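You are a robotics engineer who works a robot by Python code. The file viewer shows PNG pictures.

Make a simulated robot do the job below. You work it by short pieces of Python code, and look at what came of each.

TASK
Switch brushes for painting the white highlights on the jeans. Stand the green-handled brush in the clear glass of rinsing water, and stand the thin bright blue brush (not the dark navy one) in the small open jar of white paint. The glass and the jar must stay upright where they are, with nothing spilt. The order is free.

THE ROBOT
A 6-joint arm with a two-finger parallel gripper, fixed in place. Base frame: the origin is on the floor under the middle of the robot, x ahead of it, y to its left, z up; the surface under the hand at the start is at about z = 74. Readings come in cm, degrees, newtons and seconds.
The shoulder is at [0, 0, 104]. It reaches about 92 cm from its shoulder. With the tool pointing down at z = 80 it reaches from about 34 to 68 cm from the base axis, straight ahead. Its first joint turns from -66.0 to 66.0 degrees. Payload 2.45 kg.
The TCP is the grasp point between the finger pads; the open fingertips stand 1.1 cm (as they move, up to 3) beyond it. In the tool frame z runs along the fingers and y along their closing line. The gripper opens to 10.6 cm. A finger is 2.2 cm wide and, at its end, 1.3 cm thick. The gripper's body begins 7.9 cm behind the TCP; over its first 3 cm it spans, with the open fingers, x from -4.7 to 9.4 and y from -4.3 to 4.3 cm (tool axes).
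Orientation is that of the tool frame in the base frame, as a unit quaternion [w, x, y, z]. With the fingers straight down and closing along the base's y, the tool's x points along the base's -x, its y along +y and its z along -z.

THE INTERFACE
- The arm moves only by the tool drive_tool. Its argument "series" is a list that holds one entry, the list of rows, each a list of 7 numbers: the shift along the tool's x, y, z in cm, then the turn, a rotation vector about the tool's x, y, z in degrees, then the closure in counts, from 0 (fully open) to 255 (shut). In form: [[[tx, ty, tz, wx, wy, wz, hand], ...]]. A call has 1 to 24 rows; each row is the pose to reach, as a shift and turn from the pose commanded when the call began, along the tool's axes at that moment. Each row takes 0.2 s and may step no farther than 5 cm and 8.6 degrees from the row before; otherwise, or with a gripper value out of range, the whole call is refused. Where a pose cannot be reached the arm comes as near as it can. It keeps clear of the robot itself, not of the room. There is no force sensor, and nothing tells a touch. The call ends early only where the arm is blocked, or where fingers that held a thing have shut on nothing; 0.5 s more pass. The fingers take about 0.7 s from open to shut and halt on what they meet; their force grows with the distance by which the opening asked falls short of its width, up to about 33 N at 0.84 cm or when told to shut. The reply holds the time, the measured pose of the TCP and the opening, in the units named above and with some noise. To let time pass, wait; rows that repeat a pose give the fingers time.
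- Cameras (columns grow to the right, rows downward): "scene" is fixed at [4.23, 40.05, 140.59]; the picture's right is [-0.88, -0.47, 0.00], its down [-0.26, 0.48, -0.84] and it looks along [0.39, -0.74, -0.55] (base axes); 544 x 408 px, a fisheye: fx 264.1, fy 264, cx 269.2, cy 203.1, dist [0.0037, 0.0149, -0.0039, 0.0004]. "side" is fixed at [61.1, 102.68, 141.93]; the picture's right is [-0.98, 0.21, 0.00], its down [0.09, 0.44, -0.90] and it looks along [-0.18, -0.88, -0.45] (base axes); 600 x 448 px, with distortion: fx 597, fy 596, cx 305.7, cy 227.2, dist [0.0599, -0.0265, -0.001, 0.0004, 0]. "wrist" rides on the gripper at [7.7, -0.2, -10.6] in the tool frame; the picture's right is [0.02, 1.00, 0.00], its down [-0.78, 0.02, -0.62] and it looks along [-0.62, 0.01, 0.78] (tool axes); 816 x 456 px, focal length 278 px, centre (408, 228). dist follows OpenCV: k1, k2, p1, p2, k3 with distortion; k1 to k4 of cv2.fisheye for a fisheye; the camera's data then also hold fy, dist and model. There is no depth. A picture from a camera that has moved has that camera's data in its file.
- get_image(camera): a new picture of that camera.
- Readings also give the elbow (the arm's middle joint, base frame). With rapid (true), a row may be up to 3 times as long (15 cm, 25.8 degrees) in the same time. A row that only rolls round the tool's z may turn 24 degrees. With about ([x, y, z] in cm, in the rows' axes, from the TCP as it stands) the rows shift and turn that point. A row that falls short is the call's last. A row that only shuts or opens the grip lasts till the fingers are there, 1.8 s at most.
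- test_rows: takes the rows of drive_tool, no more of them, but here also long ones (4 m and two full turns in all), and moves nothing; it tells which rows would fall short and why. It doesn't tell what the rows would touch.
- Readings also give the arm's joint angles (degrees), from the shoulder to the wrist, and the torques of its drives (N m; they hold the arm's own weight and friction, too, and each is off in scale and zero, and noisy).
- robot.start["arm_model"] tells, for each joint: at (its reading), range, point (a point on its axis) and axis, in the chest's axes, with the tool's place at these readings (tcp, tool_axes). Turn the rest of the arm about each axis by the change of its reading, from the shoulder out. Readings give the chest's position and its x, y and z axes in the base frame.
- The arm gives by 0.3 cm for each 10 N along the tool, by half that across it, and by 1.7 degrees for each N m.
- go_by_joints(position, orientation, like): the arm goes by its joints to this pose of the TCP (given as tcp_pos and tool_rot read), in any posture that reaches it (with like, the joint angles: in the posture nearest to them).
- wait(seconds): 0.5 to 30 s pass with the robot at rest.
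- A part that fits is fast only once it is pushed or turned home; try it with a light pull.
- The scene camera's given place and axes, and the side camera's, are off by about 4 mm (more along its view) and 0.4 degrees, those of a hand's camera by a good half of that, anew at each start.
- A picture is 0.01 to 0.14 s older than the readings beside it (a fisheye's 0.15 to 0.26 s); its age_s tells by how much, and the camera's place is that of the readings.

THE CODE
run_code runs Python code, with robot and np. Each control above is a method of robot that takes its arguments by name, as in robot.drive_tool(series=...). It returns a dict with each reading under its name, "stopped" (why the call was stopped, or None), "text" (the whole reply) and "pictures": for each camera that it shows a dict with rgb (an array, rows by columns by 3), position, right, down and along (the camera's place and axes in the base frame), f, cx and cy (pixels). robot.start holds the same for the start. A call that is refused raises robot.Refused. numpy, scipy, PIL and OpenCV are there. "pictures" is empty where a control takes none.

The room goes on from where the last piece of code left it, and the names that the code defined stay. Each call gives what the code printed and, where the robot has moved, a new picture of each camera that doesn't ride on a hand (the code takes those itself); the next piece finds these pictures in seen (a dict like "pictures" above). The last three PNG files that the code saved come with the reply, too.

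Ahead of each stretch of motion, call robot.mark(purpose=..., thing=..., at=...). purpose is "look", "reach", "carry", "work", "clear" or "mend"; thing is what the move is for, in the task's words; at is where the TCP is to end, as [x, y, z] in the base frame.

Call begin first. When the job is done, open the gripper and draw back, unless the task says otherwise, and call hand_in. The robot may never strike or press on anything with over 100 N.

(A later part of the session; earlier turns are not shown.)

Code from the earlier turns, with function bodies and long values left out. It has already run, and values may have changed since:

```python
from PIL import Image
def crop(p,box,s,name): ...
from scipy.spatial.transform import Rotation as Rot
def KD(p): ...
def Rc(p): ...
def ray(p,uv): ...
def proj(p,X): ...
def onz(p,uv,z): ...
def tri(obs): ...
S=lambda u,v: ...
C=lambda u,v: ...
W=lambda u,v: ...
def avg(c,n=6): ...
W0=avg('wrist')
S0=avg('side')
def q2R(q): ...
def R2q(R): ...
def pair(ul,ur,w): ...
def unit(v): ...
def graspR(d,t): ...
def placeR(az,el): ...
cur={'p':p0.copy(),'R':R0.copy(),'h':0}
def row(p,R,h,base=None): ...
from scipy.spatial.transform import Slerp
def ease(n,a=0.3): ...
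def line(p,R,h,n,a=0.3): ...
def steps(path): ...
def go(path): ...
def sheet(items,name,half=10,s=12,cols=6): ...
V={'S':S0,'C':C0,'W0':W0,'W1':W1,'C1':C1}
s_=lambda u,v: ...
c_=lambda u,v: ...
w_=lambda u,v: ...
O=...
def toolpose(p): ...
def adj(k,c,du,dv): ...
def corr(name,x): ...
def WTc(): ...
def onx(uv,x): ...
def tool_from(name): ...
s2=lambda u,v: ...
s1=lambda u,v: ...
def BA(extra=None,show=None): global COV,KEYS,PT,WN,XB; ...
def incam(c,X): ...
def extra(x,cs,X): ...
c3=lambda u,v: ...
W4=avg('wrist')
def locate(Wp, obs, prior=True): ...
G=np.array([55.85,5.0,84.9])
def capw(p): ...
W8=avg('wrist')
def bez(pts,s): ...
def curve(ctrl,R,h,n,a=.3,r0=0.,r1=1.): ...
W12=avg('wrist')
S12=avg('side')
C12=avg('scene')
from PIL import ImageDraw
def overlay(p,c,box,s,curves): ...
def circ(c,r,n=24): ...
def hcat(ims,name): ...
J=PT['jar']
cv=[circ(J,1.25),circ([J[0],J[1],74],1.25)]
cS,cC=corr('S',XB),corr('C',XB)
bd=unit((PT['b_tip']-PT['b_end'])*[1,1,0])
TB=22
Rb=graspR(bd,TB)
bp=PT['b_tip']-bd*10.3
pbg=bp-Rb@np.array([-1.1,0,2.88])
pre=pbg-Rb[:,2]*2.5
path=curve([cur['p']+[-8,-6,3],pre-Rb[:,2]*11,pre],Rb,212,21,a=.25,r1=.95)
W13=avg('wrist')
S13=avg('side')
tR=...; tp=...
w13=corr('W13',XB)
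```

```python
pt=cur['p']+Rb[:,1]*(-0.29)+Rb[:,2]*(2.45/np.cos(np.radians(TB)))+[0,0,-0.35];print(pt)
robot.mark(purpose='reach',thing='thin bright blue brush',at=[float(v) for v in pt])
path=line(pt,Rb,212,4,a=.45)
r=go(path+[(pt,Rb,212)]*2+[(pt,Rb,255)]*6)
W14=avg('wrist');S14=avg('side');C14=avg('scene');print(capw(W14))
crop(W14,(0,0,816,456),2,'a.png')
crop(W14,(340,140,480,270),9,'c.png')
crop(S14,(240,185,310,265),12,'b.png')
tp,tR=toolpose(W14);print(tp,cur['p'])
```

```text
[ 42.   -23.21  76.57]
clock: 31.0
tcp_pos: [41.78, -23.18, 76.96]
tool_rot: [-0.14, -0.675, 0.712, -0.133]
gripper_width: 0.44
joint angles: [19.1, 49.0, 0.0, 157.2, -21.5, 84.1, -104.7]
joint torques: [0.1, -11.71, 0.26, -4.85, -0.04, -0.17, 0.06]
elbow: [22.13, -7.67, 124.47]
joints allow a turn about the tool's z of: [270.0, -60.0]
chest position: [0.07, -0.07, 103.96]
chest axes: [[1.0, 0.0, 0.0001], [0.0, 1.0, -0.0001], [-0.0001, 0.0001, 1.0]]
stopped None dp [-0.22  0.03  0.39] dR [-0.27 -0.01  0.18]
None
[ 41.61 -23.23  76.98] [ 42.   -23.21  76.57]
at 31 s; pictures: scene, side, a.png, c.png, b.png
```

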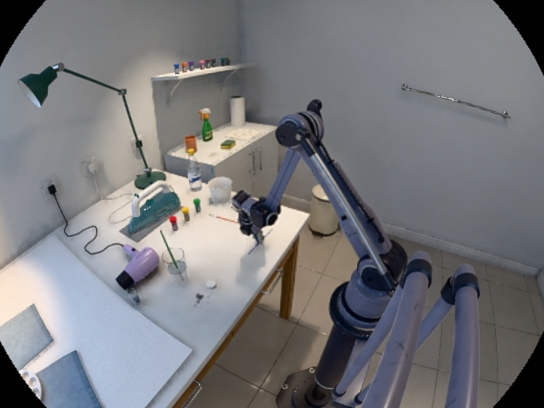

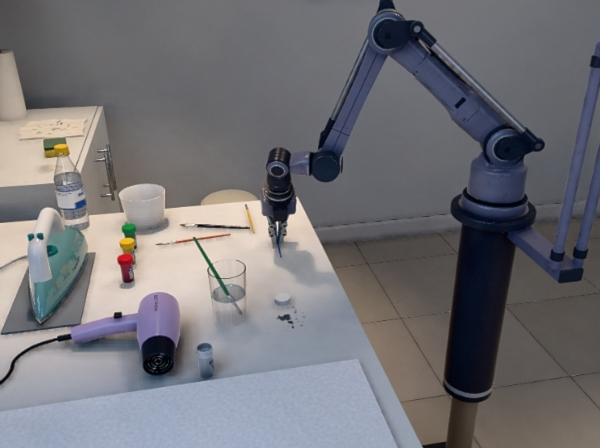

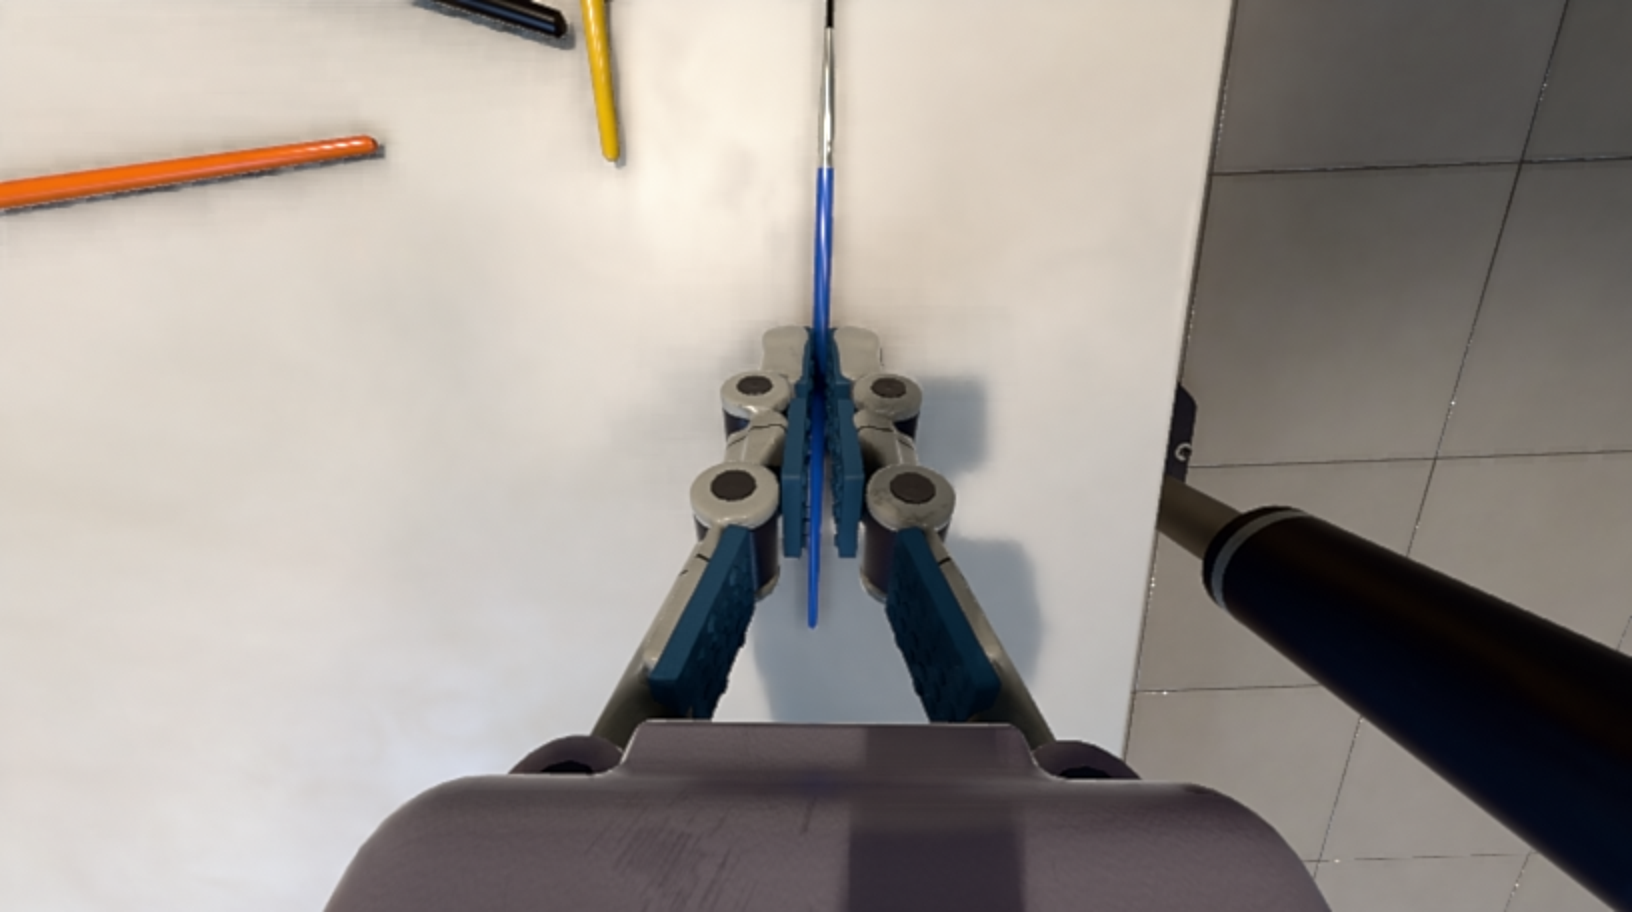

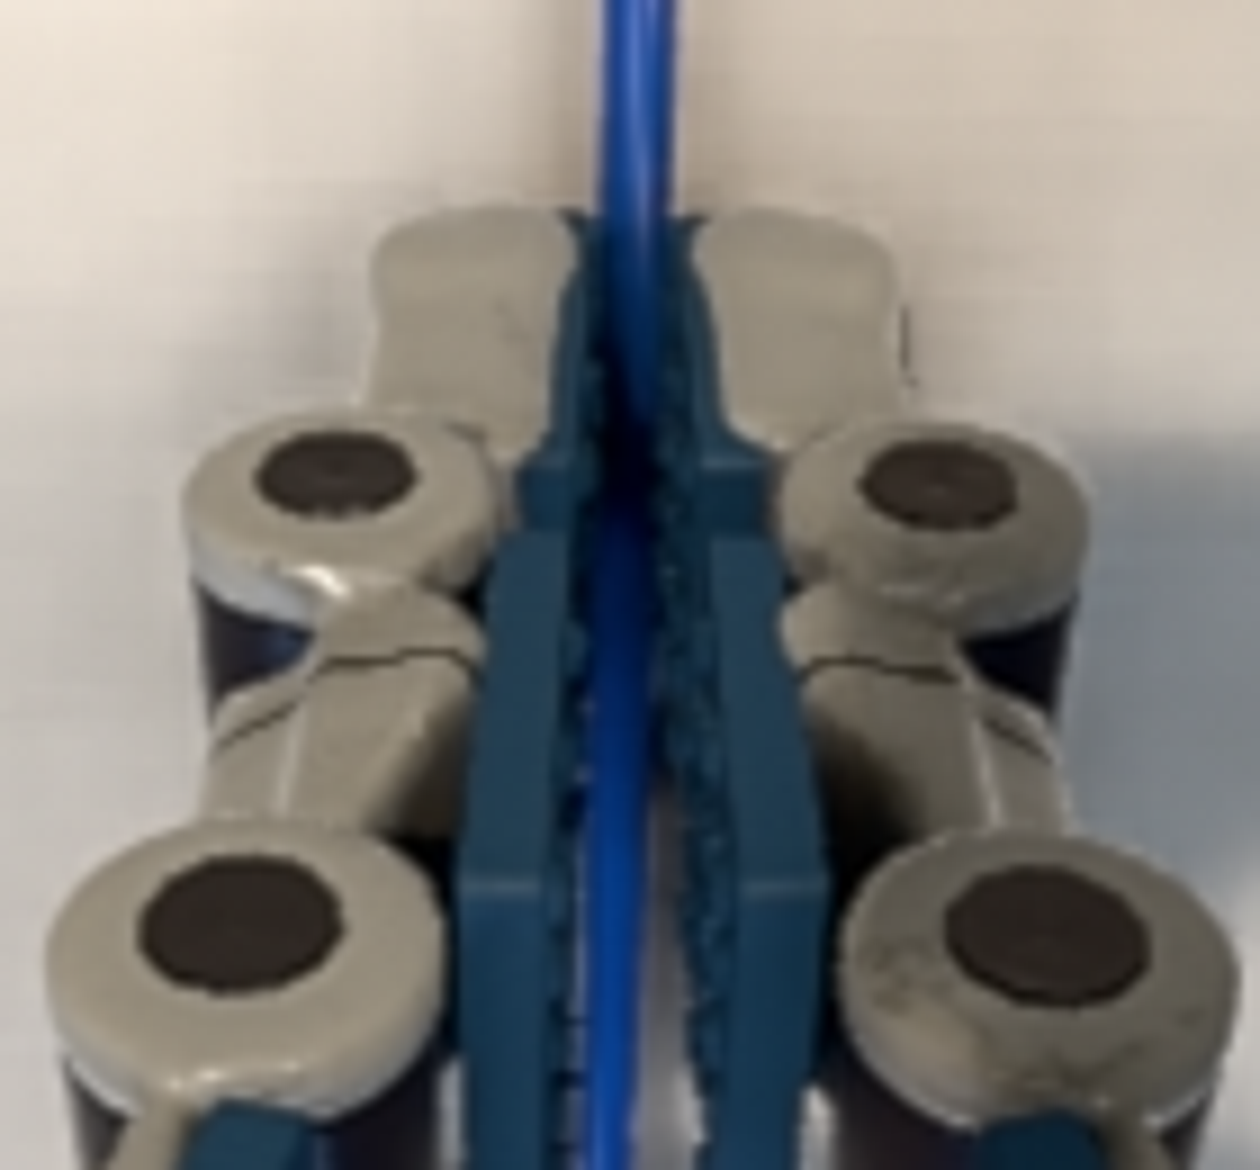

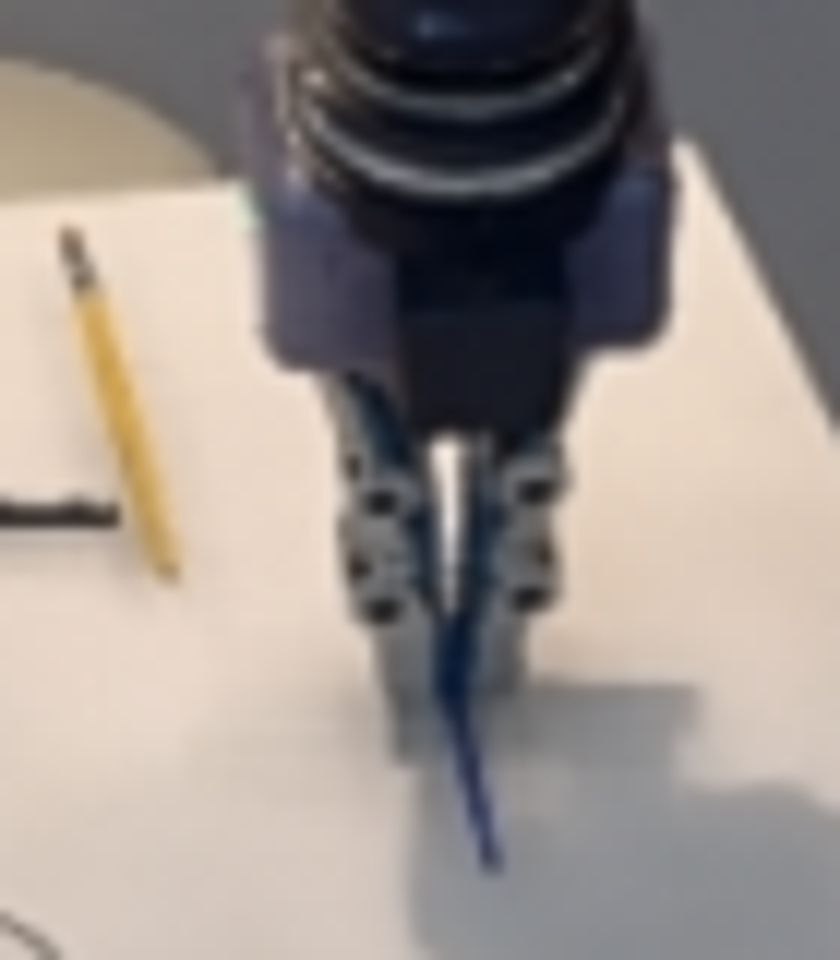

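```python
tp,tR,w14=locate(W14,{'r_end':w_(378,143),'y_end':w_(612,161)})
print(tp)
e=onz(w14,w_(812,629),74.26);f=onz(w14,w_(829,27),74.28);t=e+unit(f-e)*17.67
bE=tR.T@(e-tp);bT=tR.T@(t-tp);print(bE,bT,np.linalg.norm(f-e),np.linalg.norm(onz(w14,w_(825,168),74.4)-e))
J=PT['jar'].copy();azb=15;hb=np.array([np.cos(np.radians(azb)),np.sin(np.radians(azb)),0])
Rbf=placeR(azb,TB+8);tipf=J-0.4*hb;tipf[2]=74.7;pbf=tipf-Rbf@bT;print(pbf)
robot.mark(purpose='carry',thing='thin bright blue brush',at=[float(v) for v in pbf])
r=go(line(cur['p']+np.array([0,0,1.6]),Rb,255,3))
W15=avg('wrist');S15=avg('side')
crop(W15,(0,0,816,456),2,'a.png')
Rb1=placeR(azb,TB+6);tip1=J+0.3*hb+[0,0,1.8];pb1=tip1-Rb1@bT;print(pb1)
path=curve([cur['p']+[2,5,18],pb1+[-11,-1,11],pb1],Rb1,255,24,a=.25,r0=.05)
print(steps(path).max(0))
gl=np.vstack([circ([G[0],G[1],z],3.7,36) for z in np.linspace(74,85,8)]+[np.linspace(PT['g_fer2'],PT['g_top'],20)])
hand=np.array([[x,y,z] for x in(-1.3,1.3) for y in(-3.5,3.5) for z in(-8,-4,0,3)]+[[x,y,-9] for x in(-5,3,11) for y in(-4.3,4.3)])
def clr(X): return round(np.linalg.norm(X[:,None]-gl[None],axis=2).min(),1)
for p,R,h in path:
    wc=p-22.6*R[:,2];t=p+R@bT;print(p,t,'brush clr',clr(p+np.linspace(bE,bT,20)@R.T),'hand clr',clr(p+hand@R.T),'wrist r',round(np.hypot(*wc[:2]),1),round(wc[2],1))
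print(robot.test_rows(series=[[row(*w) for w in path]])['text'])
```

```text
res [-0. -0.  0.  0.]
[ 41.67 -23.21  77.02]
[-7.89 -0.11 -0.28] [8.45 0.04 6.46] 16.293822156376535 13.259363131663097
[59.63 20.24 85.25]
clock: 31.9
tcp_pos: [41.62, -23.4, 78.32]
tool_rot: [-0.14, -0.674, 0.713, -0.133]
gripper_width: 0.44
joint angles: [19.2, 46.5, 0.0, 155.4, -21.5, 84.0, -104.8]
joint torques: [-0.54, -13.63, 0.32, -5.93, -0.56, -0.24, 0.12]
elbow: [21.53, -7.54, 125.62]
joints allow a turn about the tool's z of: [270.0, -60.0]
chest position: [0.08, -0.08, 103.96]
chest axes: [[1.0, 0.0, 0.0], [0.0, 1.0, 0.0], [0.0, 0.0, 1.0]]
stopped None dp [-0.38 -0.19  0.15] dR [-0.27 -0.04  0.02]
[59.95 20.32 92.01]
[3.49 5.89]
[ 42.05 -23.08  78.64] [ 41.44 -33.31  75.81] brush clr 20.9 hand clr 18.6 wrist r 45.0 99.6
[ 42.16 -22.76  79.56] [ 41.5  -32.96  76.65] brush clr 20.5 hand clr 18.3 wrist r 45.0 100.6
[ 42.34 -22.17  80.91] [ 41.55 -32.3   77.78] brush clr 19.8 hand clr 18.1 wrist r 44.9 102.1
[ 42.6  -21.2   82.64] [ 41.62 -31.2   79.15] brush clr 18.6 hand clr 17.9 wrist r 44.7 104.1
[ 42.95 -19.71  84.68] [ 41.74 -29.51  80.72] brush clr 17.0 hand clr 17.8 wrist r 44.3 106.4
[ 43.42 -17.61  86.9 ] [ 41.95 -27.11  82.34] brush clr 14.7 hand clr 17.8 wrist r 43.8 108.9
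[ 43.95 -15.14  88.96] [ 42.23 -24.23  83.7 ] brush clr 12.6 hand clr 18.1 wrist r 43.1 111.1
[ 44.55 -12.4   90.81] [ 42.64 -21.    84.87] brush clr 11.1 hand clr 15.7 wrist r 42.3 113.0
[45.21 -9.44 92.45] [ 43.17 -17.52  85.83] brush clr 10.5 hand clr 13.5 wrist r 41.5 114.6
[45.94 -6.34 93.85] [ 43.84 -13.83  86.61] brush clr 10.7 hand clr 11.6 wrist r 40.8 115.7
[46.73 -3.15 95.03] [ 44.64 -10.02  87.19] brush clr 10.4 hand clr 10.3 wrist r 40.1 116.5
[47.61  0.07 95.97] [45.59 -6.14 87.58] brush clr 9.4 hand clr 9.6 wrist r 39.5 116.9
[48.55  3.26 96.66] [46.68 -2.26 87.77] brush clr 7.7 hand clr 9.1 wrist r 39.1 117.0
[49.58  6.35 97.11] [47.91  1.54 87.78] brush clr 5.7 hand clr 8.7 wrist r 39.0 116.6
[50.68  9.29 97.3 ] [49.28  5.2  87.59] brush clr 3.9 hand clr 8.9 wrist r 39.0 115.9
[51.87 12.   97.23] [50.8   8.64 87.2 ] brush clr 3.4 hand clr 9.4 wrist r 39.3 114.9
[53.15 14.44 96.9 ] [52.46 11.81 86.62] brush clr 4.2 hand clr 9.9 wrist r 39.8 113.4
[54.51 16.54 96.29] [54.26 14.63 85.83] brush clr 6.1 hand clr 10.2 wrist r 40.4 111.6
[55.93 18.21 95.43] [56.16 17.   84.86] brush clr 8.3 hand clr 10.7 wrist r 41.2 109.5
[57.21 19.27 94.48] [57.9  18.66 83.89] brush clr 10.1 hand clr 9.5 wrist r 41.9 107.4
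[58.28 19.88 93.59] [59.35 19.72 83.01] brush clr 11.4 hand clr 8.4 wrist r 42.5 105.6
[59.11 20.17 92.83] [60.47 20.34 82.28] brush clr 12.3 hand clr 7.7 wrist r 42.9 104.1
[59.67 20.29 92.29] [61.24 20.67 81.78] brush clr 12.9 hand clr 7.4 wrist r 43.2 103.1
[59.95 20.32 92.01] [61.62 20.81 81.52] brush clr 13.1 hand clr 7.2 wrist r 43.4 102.6
every row is in reach
at 32 s; pictures: scene, side, a.png
```

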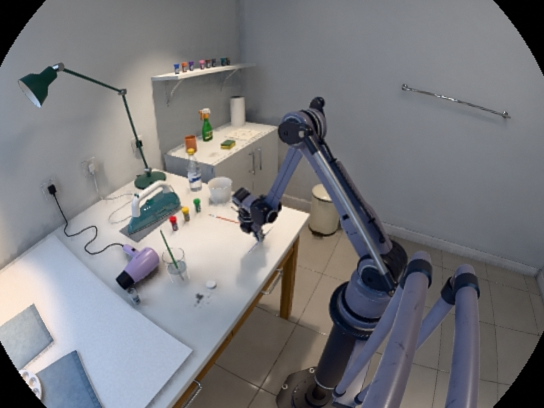

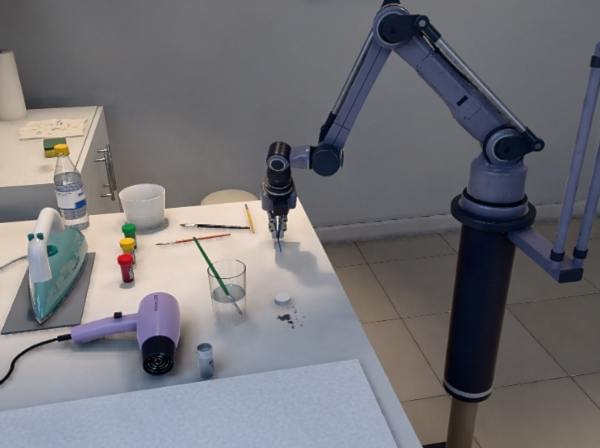

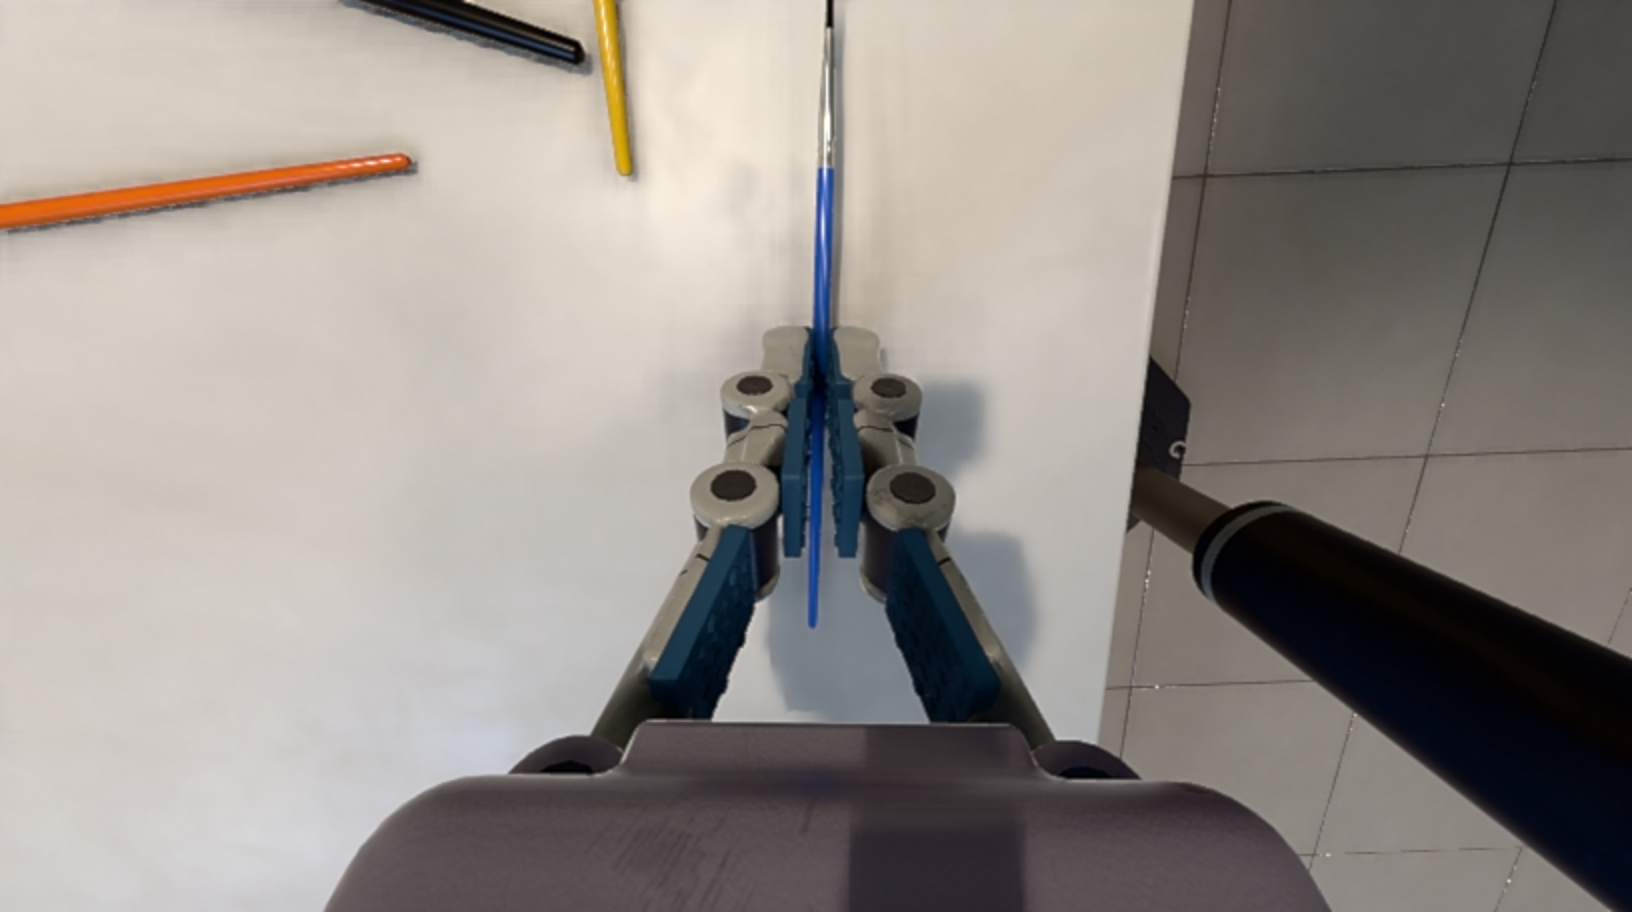

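```python
r=go(path)
W16=avg('wrist');S16=avg('side',10);C16=avg('scene',10)
crop(W16,(0,0,816,456),2,'a.png')
cS,cC=corr('S',XB),corr('C',XB)
pl=cur['p']+np.array([bE,bT,bE+(bT-bE)*13.26/17.67])@cur['R'].T
print(pl,proj(cS,pl),proj(cC,pl))
hcat([overlay(S16,cS,(170,245,250,385),8,[circ(J,1.2,12)]),overlay(C16,cC,(95,232,165,312),14,[circ(J,1.2,12)])],'b.png')
```

```text
clock: 37.1
tcp_pos: [59.78, 20.34, 92.02]
tool_rot: [0.51, -0.113, 0.85, 0.067]
gripper_width: 0.44
joint angles: [-20.5, 39.4, 0.0, 152.1, -10.2, 28.6, 11.5]
joint torques: [0.27, -14.55, 0.13, -7.74, 0.03, -1.36, 0.01]
elbow: [18.24, 7.38, 128.19]
joints allow a turn about the tool's z of: [160.0, -180.0]
chest position: [0.08, -0.08, 103.96]
chest axes: [[1.0, 0.0, 0.0], [0.0, 1.0, 0.0], [0.0, 0.0, 1.0]]
stopped None dp [-0.17  0.02  0.01] dR [-0.1   0.06  0.1 ]
[[63.32 21.11 99.1 ]
 [61.62 20.81 81.52]
 [62.04 20.88 85.91]] [[180.11 246.03]
 [201.02 338.29]
 [196.16 316.74]] [[101.79 240.81]
 [127.78 286.5 ]
 [121.61 276.34]]
at 37 s; pictures: scene, side, a.png, b.png
```

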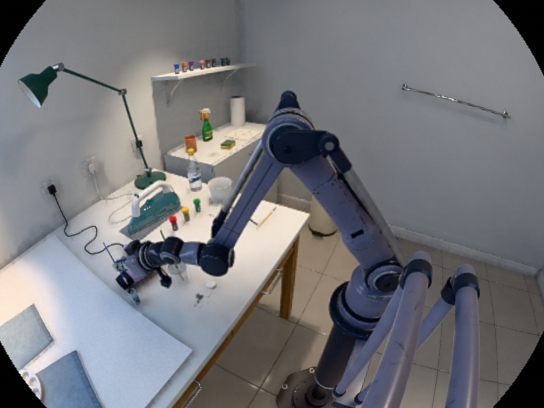

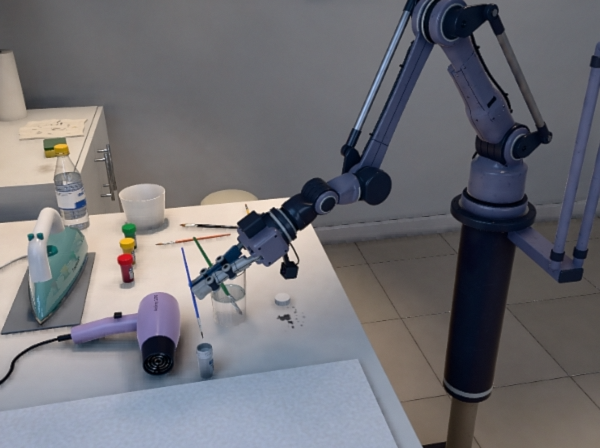

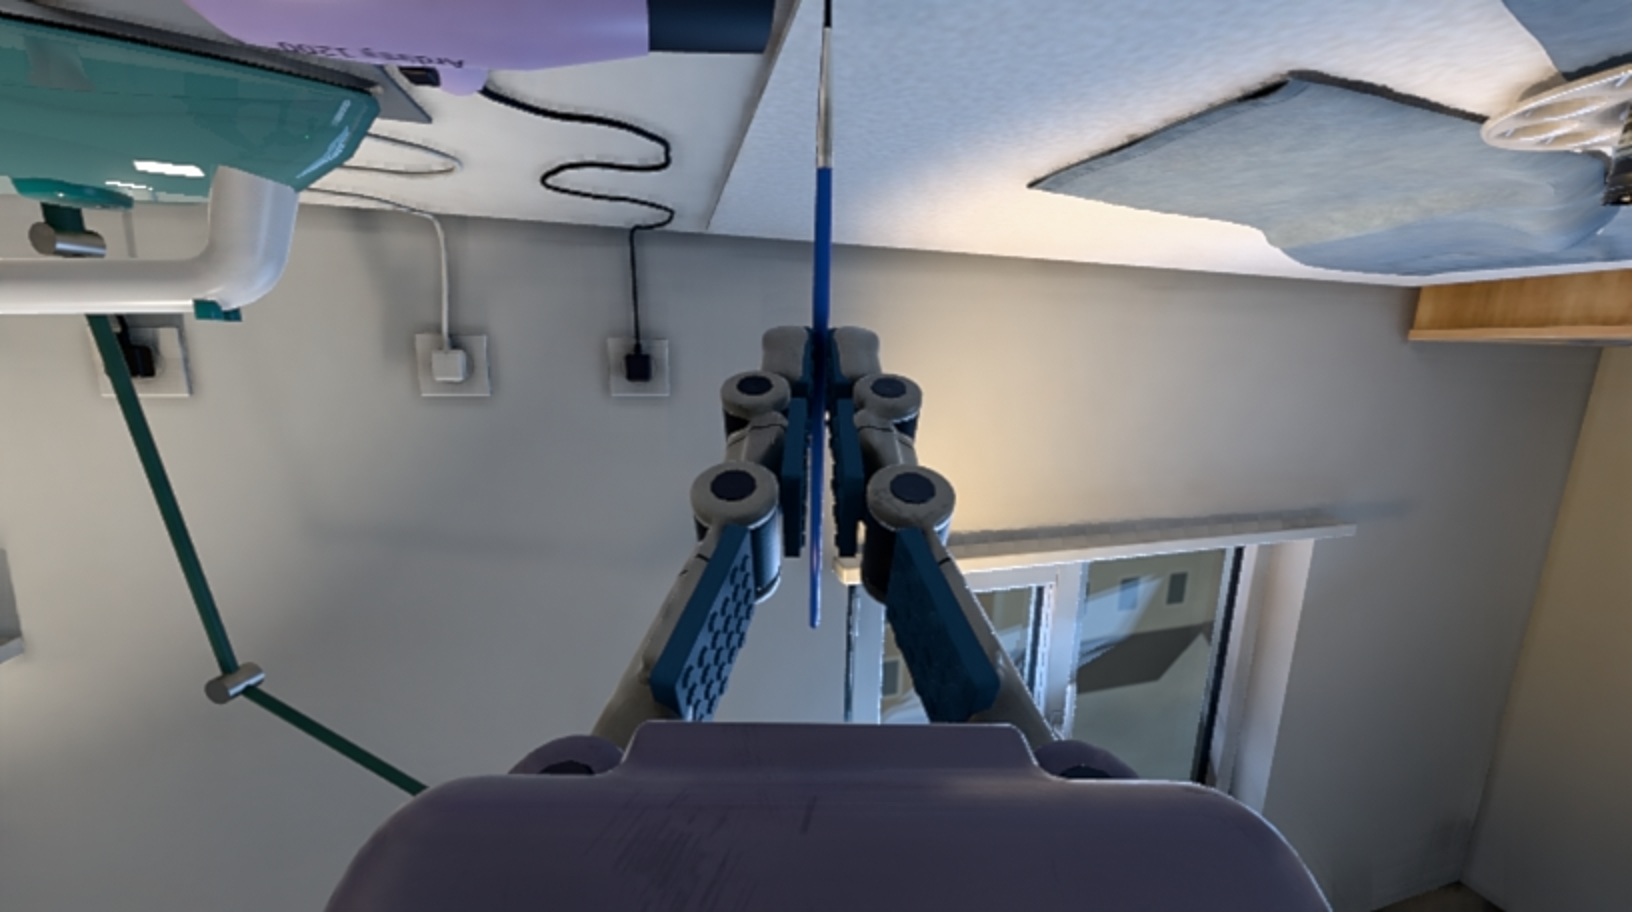

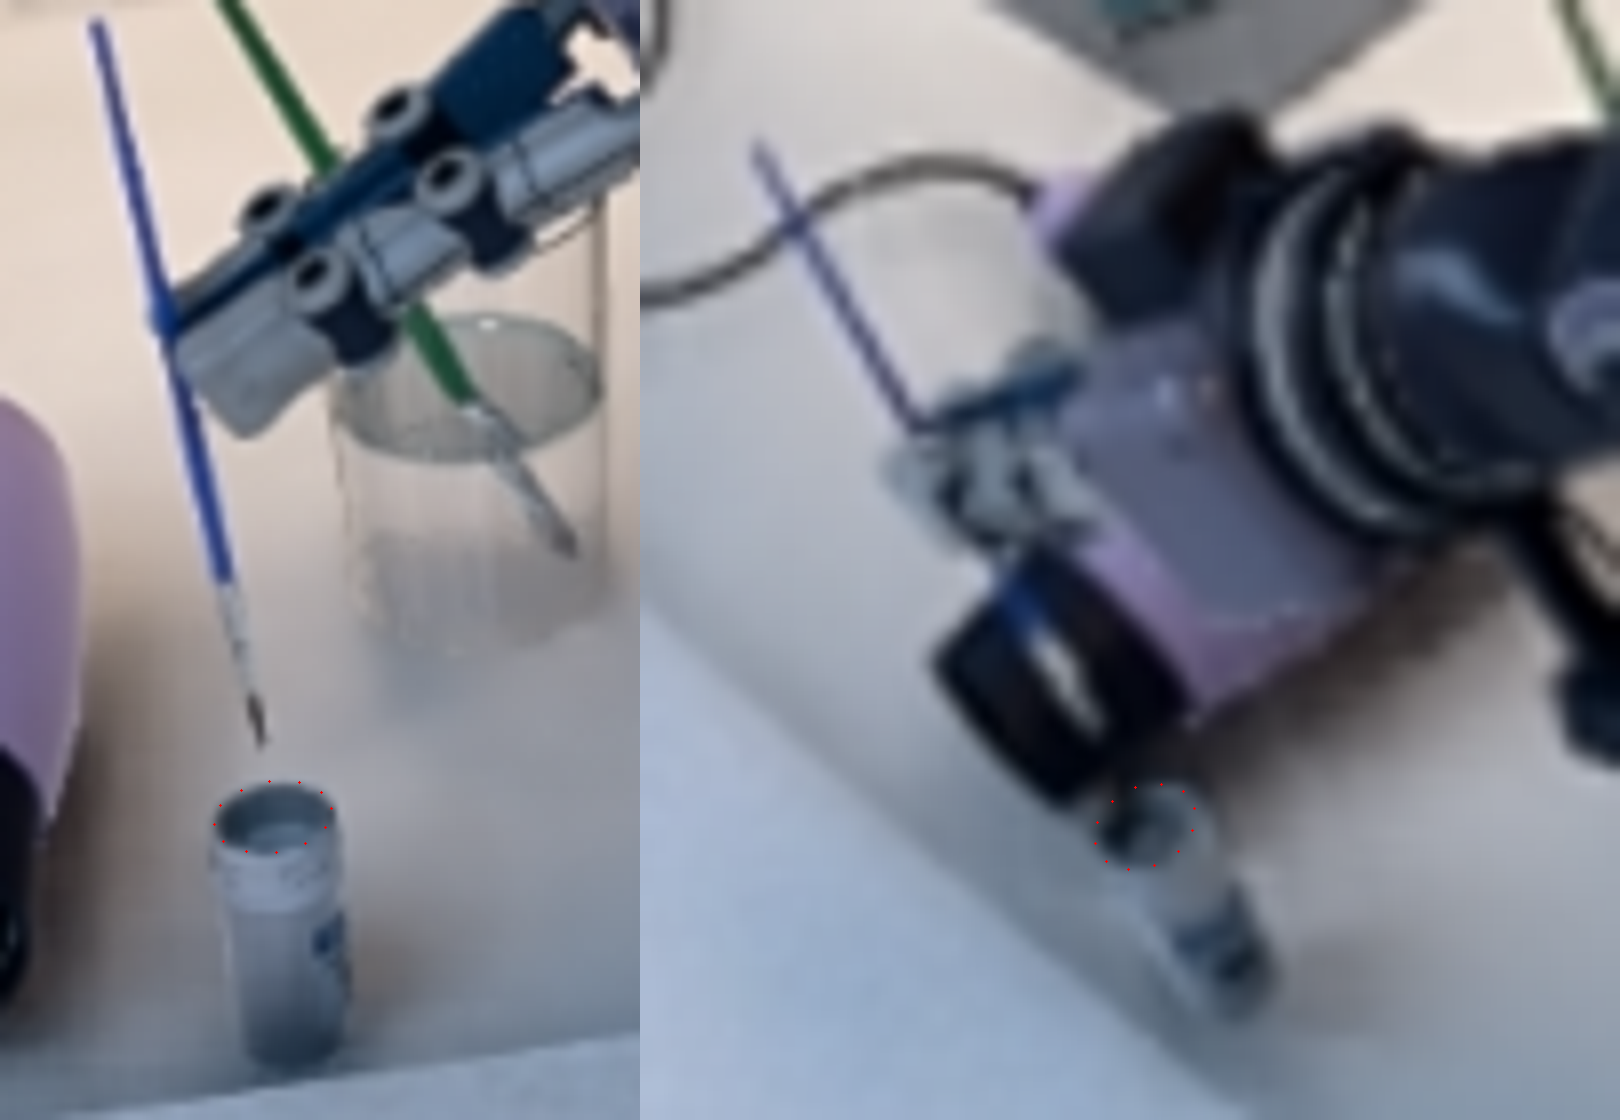

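```python
sa=lambda u,v:(170+u/8-.5,245+v/8-.5);ca=lambda u,v:(95+(u-640)/14-.5,232+v/14-.5)
E,_=tri([(cS,sa(96,18)),(cC,ca(756,143))]);print(E,_)
F,_=tri([(cS,sa(225,583)),(cC,ca(1030,630))]);print(F,_)
B,_=tri([(cS,sa(251,695)),(cC,ca(1094,733))]);print(B,_)
Jc,_=tri([(cS,sa(276,820)),(cC,ca(1146,824))]);print('jar',Jc,_,J)
T=E+unit(B-E)*17.67;print('tip',T,proj(cS,T),sa(263,749),'dir',unit(E-B),np.degrees(np.arccos(unit(E-B)[2])))
print('offset to commanded',T-(cur['p']+cur['R']@bT),toolpose(W16)[0]-cur['p'])
```

```text
[63.12 21.01 98.86] [0.04, 0.04]
[61.87 20.78 85.75] [0.07, 0.07]
[61.52 20.67 82.74] [0.04, 0.04]
jar [61.32 20.71 79.68] [0.07, 0.07] [61.33 20.73 79.72]
tip [61.37 20.63 81.29] [[202.61 338.59]] (202.375, 338.125) dir [0.1  0.02 0.99] 5.799879926520276
offset to commanded [-0.25 -0.17 -0.23] [-0.11 -0.01 -0.17]
at 37 s; pictures: none, as the robot has not moved
```

```python
bT2=cur['R'].T@(T-cur['p']);bE2=cur['R'].T@(E-cur['p'])
Rbf=placeR(azb,TB+11.2);tipf=J-0.38*hb;tipf[2]=74.6;pbf=tipf-Rbf@bT2
sl=Slerp([0,1],Rot.from_matrix([cur['R'],Rbf]));path=[]
for s in ease(9,.45):
    R=sl(min(s,1)).as_matrix();t=T+(tipf-T)*s;p=t-R@bT2;path.append((p,R,255))
    e=p+R@bE2;x=t+(e-t)*(79.7-t[2])/(e[2]-t[2]);print(t,round(np.linalg.norm((x-J)[:2]),2),(p+R@[1.15,0,2.9])[2].round(1),(p+R@[11,0,-9]),clr(p+hand@R.T))
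print(robot.test_rows(series=[[row(*w) for w in path]])['text'])
robot.mark(purpose='carry',thing='thin bright blue brush',at=[float(v) for v in pbf])
r=go(path)
W17=avg('wrist');S17=avg('side',10);C17=avg('scene',10)
crop(W17,(0,0,816,456),2,'a.png')
hcat([overlay(S17,cS,(170,245,250,385),8,[circ(J,1.2,12)]),overlay(C17,cC,(95,232,165,312),14,[circ(J,1.2,12)])],'b.png')
```

```text
[61.36 20.63 81.04] 0.17 89.4 [47.29 16.93 86.33] 7.2
[61.32 20.63 80.5 ] 0.15 88.8 [47.29 16.94 85.89] 7.1
[61.27 20.63 79.66] 0.11 88.0 [47.3  16.96 85.22] 7.1
[61.2  20.63 78.54] 0.07 86.9 [47.32 16.98 84.32] 7.1
[61.13 20.63 77.34] 0.16 85.6 [47.34 17.01 83.35] 7.1
[61.06 20.63 76.22] 0.32 84.5 [47.36 17.03 82.44] 7.1
[61.01 20.63 75.38] 0.46 83.7 [47.38 17.05 81.77] 6.8
[60.98 20.63 74.84] 0.56 83.1 [47.39 17.06 81.33] 6.6
[60.96 20.63 74.6 ] 0.61 82.9 [47.4  17.07 81.13] 6.5
every row is in reach
clock: 39.2
tcp_pos: [60.29, 20.66, 85.32]
tool_rot: [0.472, -0.117, 0.872, 0.059]
gripper_width: 0.44
joint angles: [-20.6, 49.5, 0.0, 157.2, -8.8, 33.7, 10.0]
joint torques: [-0.23, -15.23, 0.13, -7.28, -0.03, -1.27, 0.03]
elbow: [22.32, 8.52, 124.27]
joints allow a turn about the tool's z of: [160.0, -180.0]
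chest position: [0.08, -0.08, 103.96]
chest axes: [[1.0, 0.0, 0.0], [0.0, 1.0, 0.0], [0.0, 0.0, 1.0]]
stopped None dp [-0.2   0.08 -0.09] dR [-0.42 -0.11  0.05]
at 40 s; pictures: scene, side, a.png, b.png
```

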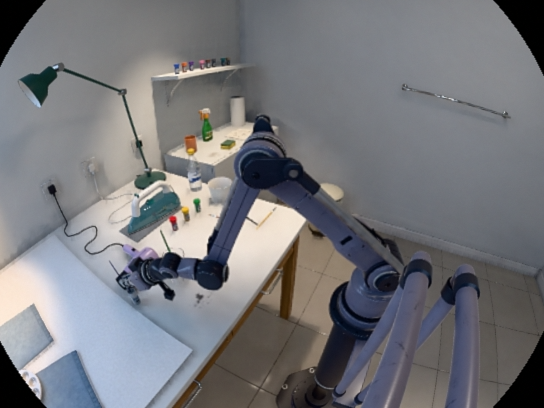

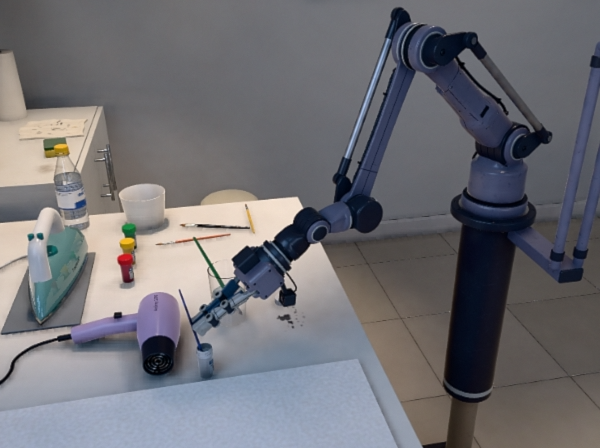

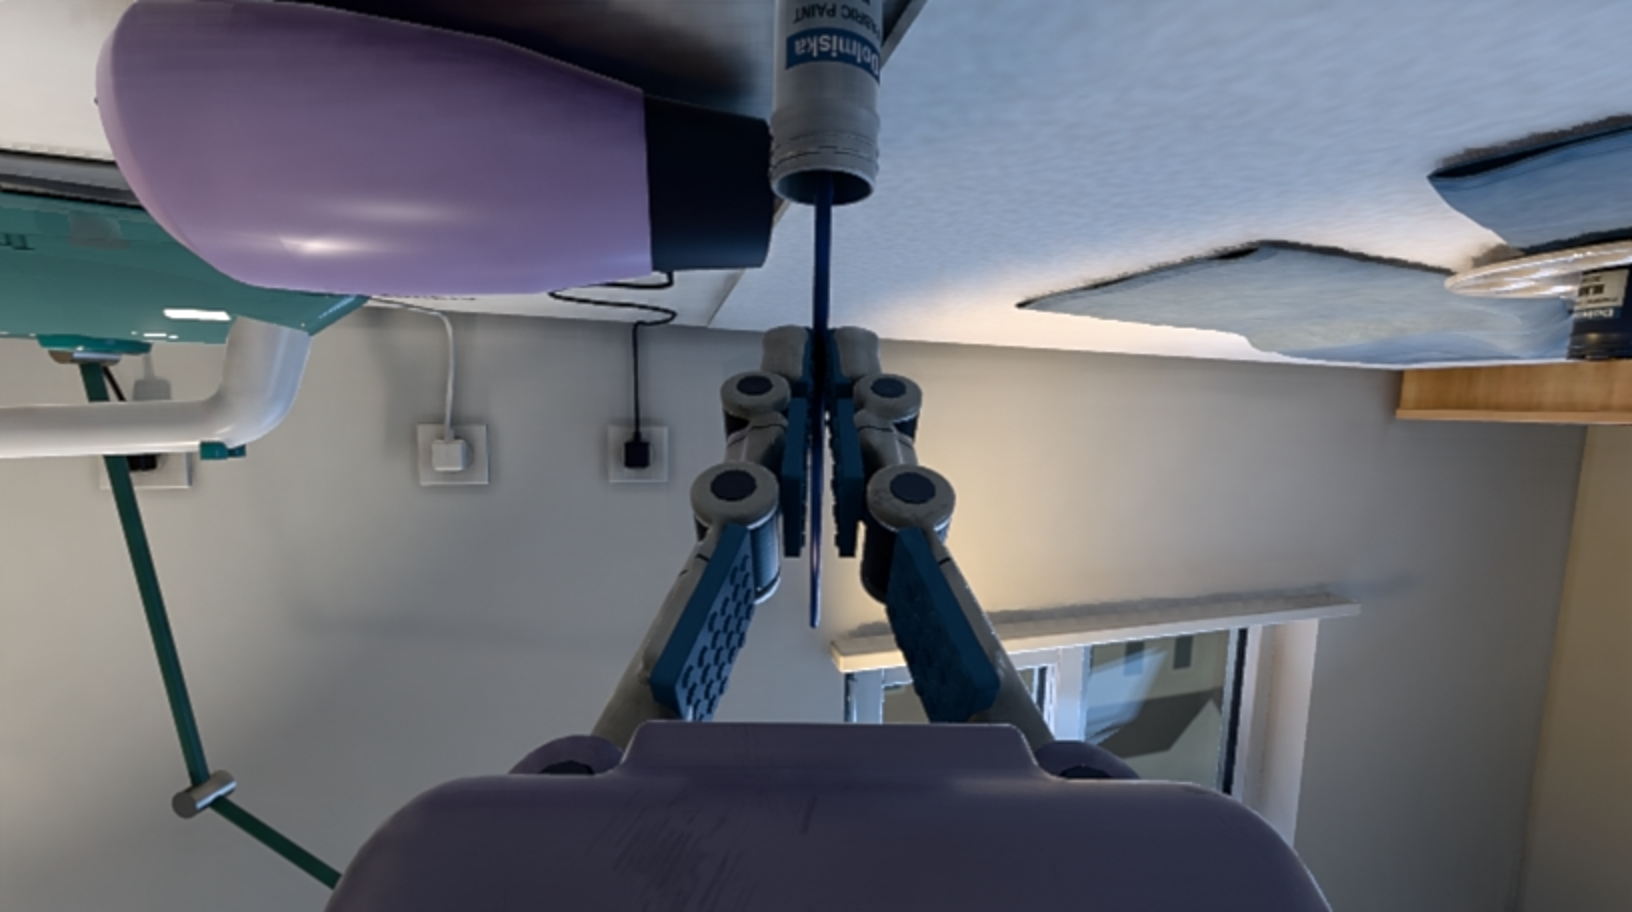

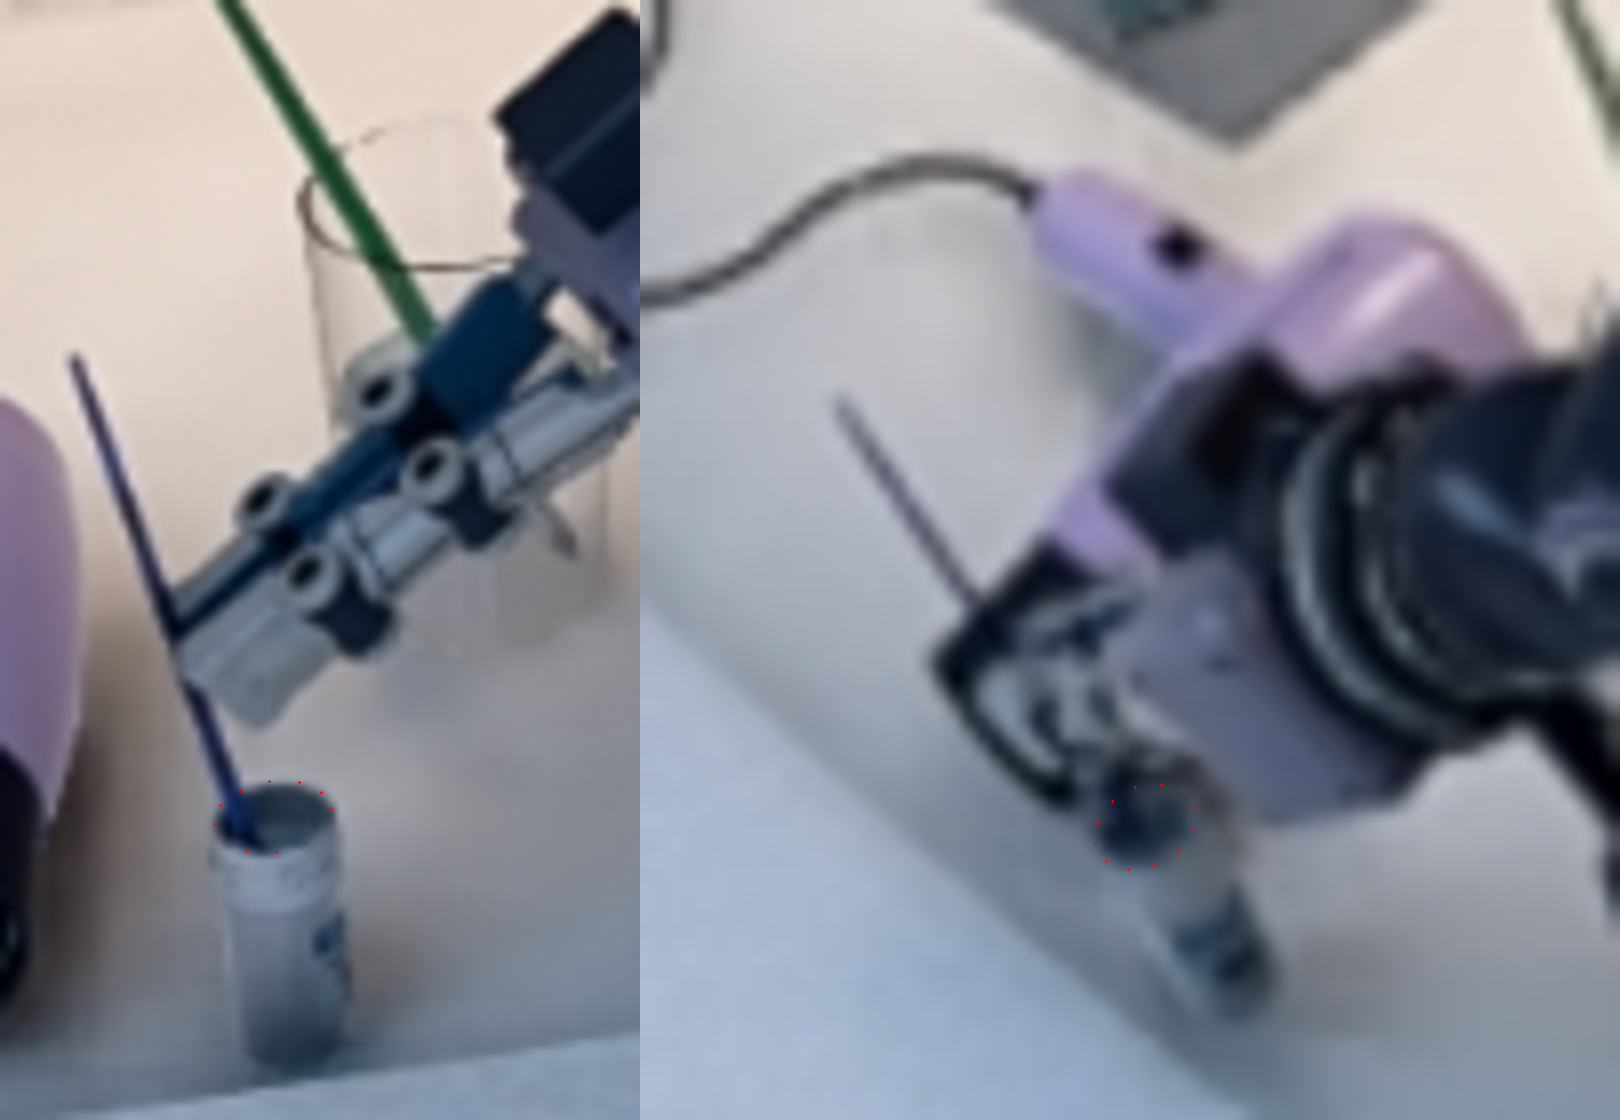

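```python
pb=cur['p']-8.5*hb+[0,0,8.0]
ln=line(pb,cur['R'],0,7,a=.4)
path=[(cur['p'],cur['R'],195)]*3+[(p,R,h) for (p,R,_),h in zip(ln,[195,170,130,85,40,0,0])]
handO=np.array([[x,y,z] for x in(-1.3,1.3) for y in(-7.5,7.5) for z in(-6,-3,1.1)]+[[x,y,-9] for x in(-5,3,11) for y in(-4.3,4.3)])
print([clr(p+handO@R.T) for p,R,h in path])
tx=robot.test_rows(series=[[row(*w) for w in path]])['text'];print(tx)
assert 'every row' in tx
robot.mark(purpose='clear',thing='thin bright blue brush',at=[float(v) for v in pb])
r=go(path)
W18=avg('wrist');S18=avg('side',10);C18=avg('scene',10)
crop(W18,(0,0,816,456),2,'a.png')
hcat([overlay(s,cS,(130,190,330,390),4,[circ(J,1.2,12),circ(G,3.6,16)]) for s in (S0,S18)],'b.png')
hcat([overlay(S18,cS,(170,245,250,385),8,[circ(J,1.2,12)]),overlay(C18,cC,(95,232,165,312),14,[circ(J,1.2,12)])],'c.png')
```

```text
[np.float64(4.2), np.float64(4.2), np.float64(4.2), np.float64(4.3), np.float64(4.4), np.float64(5.0), np.float64(5.1), np.float64(6.0), np.float64(6.8), np.float64(7.2)]
every row is in reach
clock: 46.5
tcp_pos: [52.08, 18.5, 93.33]
tool_rot: [0.471, -0.116, 0.873, 0.059]
gripper_width: 10.61
joint angles: [-22.1, 27.0, 0.0, 154.5, -10.8, 34.1, 12.6]
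joint torques: [-0.57, -10.79, 0.14, -6.98, -0.16, -1.43, 0.13]
elbow: [12.97, 5.0, 131.82]
joints allow a turn about the tool's z of: [160.0, -180.0]
chest position: [0.08, -0.08, 103.96]
chest axes: [[1.0, 0.0, 0.0], [0.0, 1.0, 0.0], [0.0, 0.0, 1.0]]
stopped None dp [-0.2   0.12 -0.08] dR [-0.39  0.05 -0.06]
at 47 s; pictures: scene, side, a.png, b.png, c.png
```

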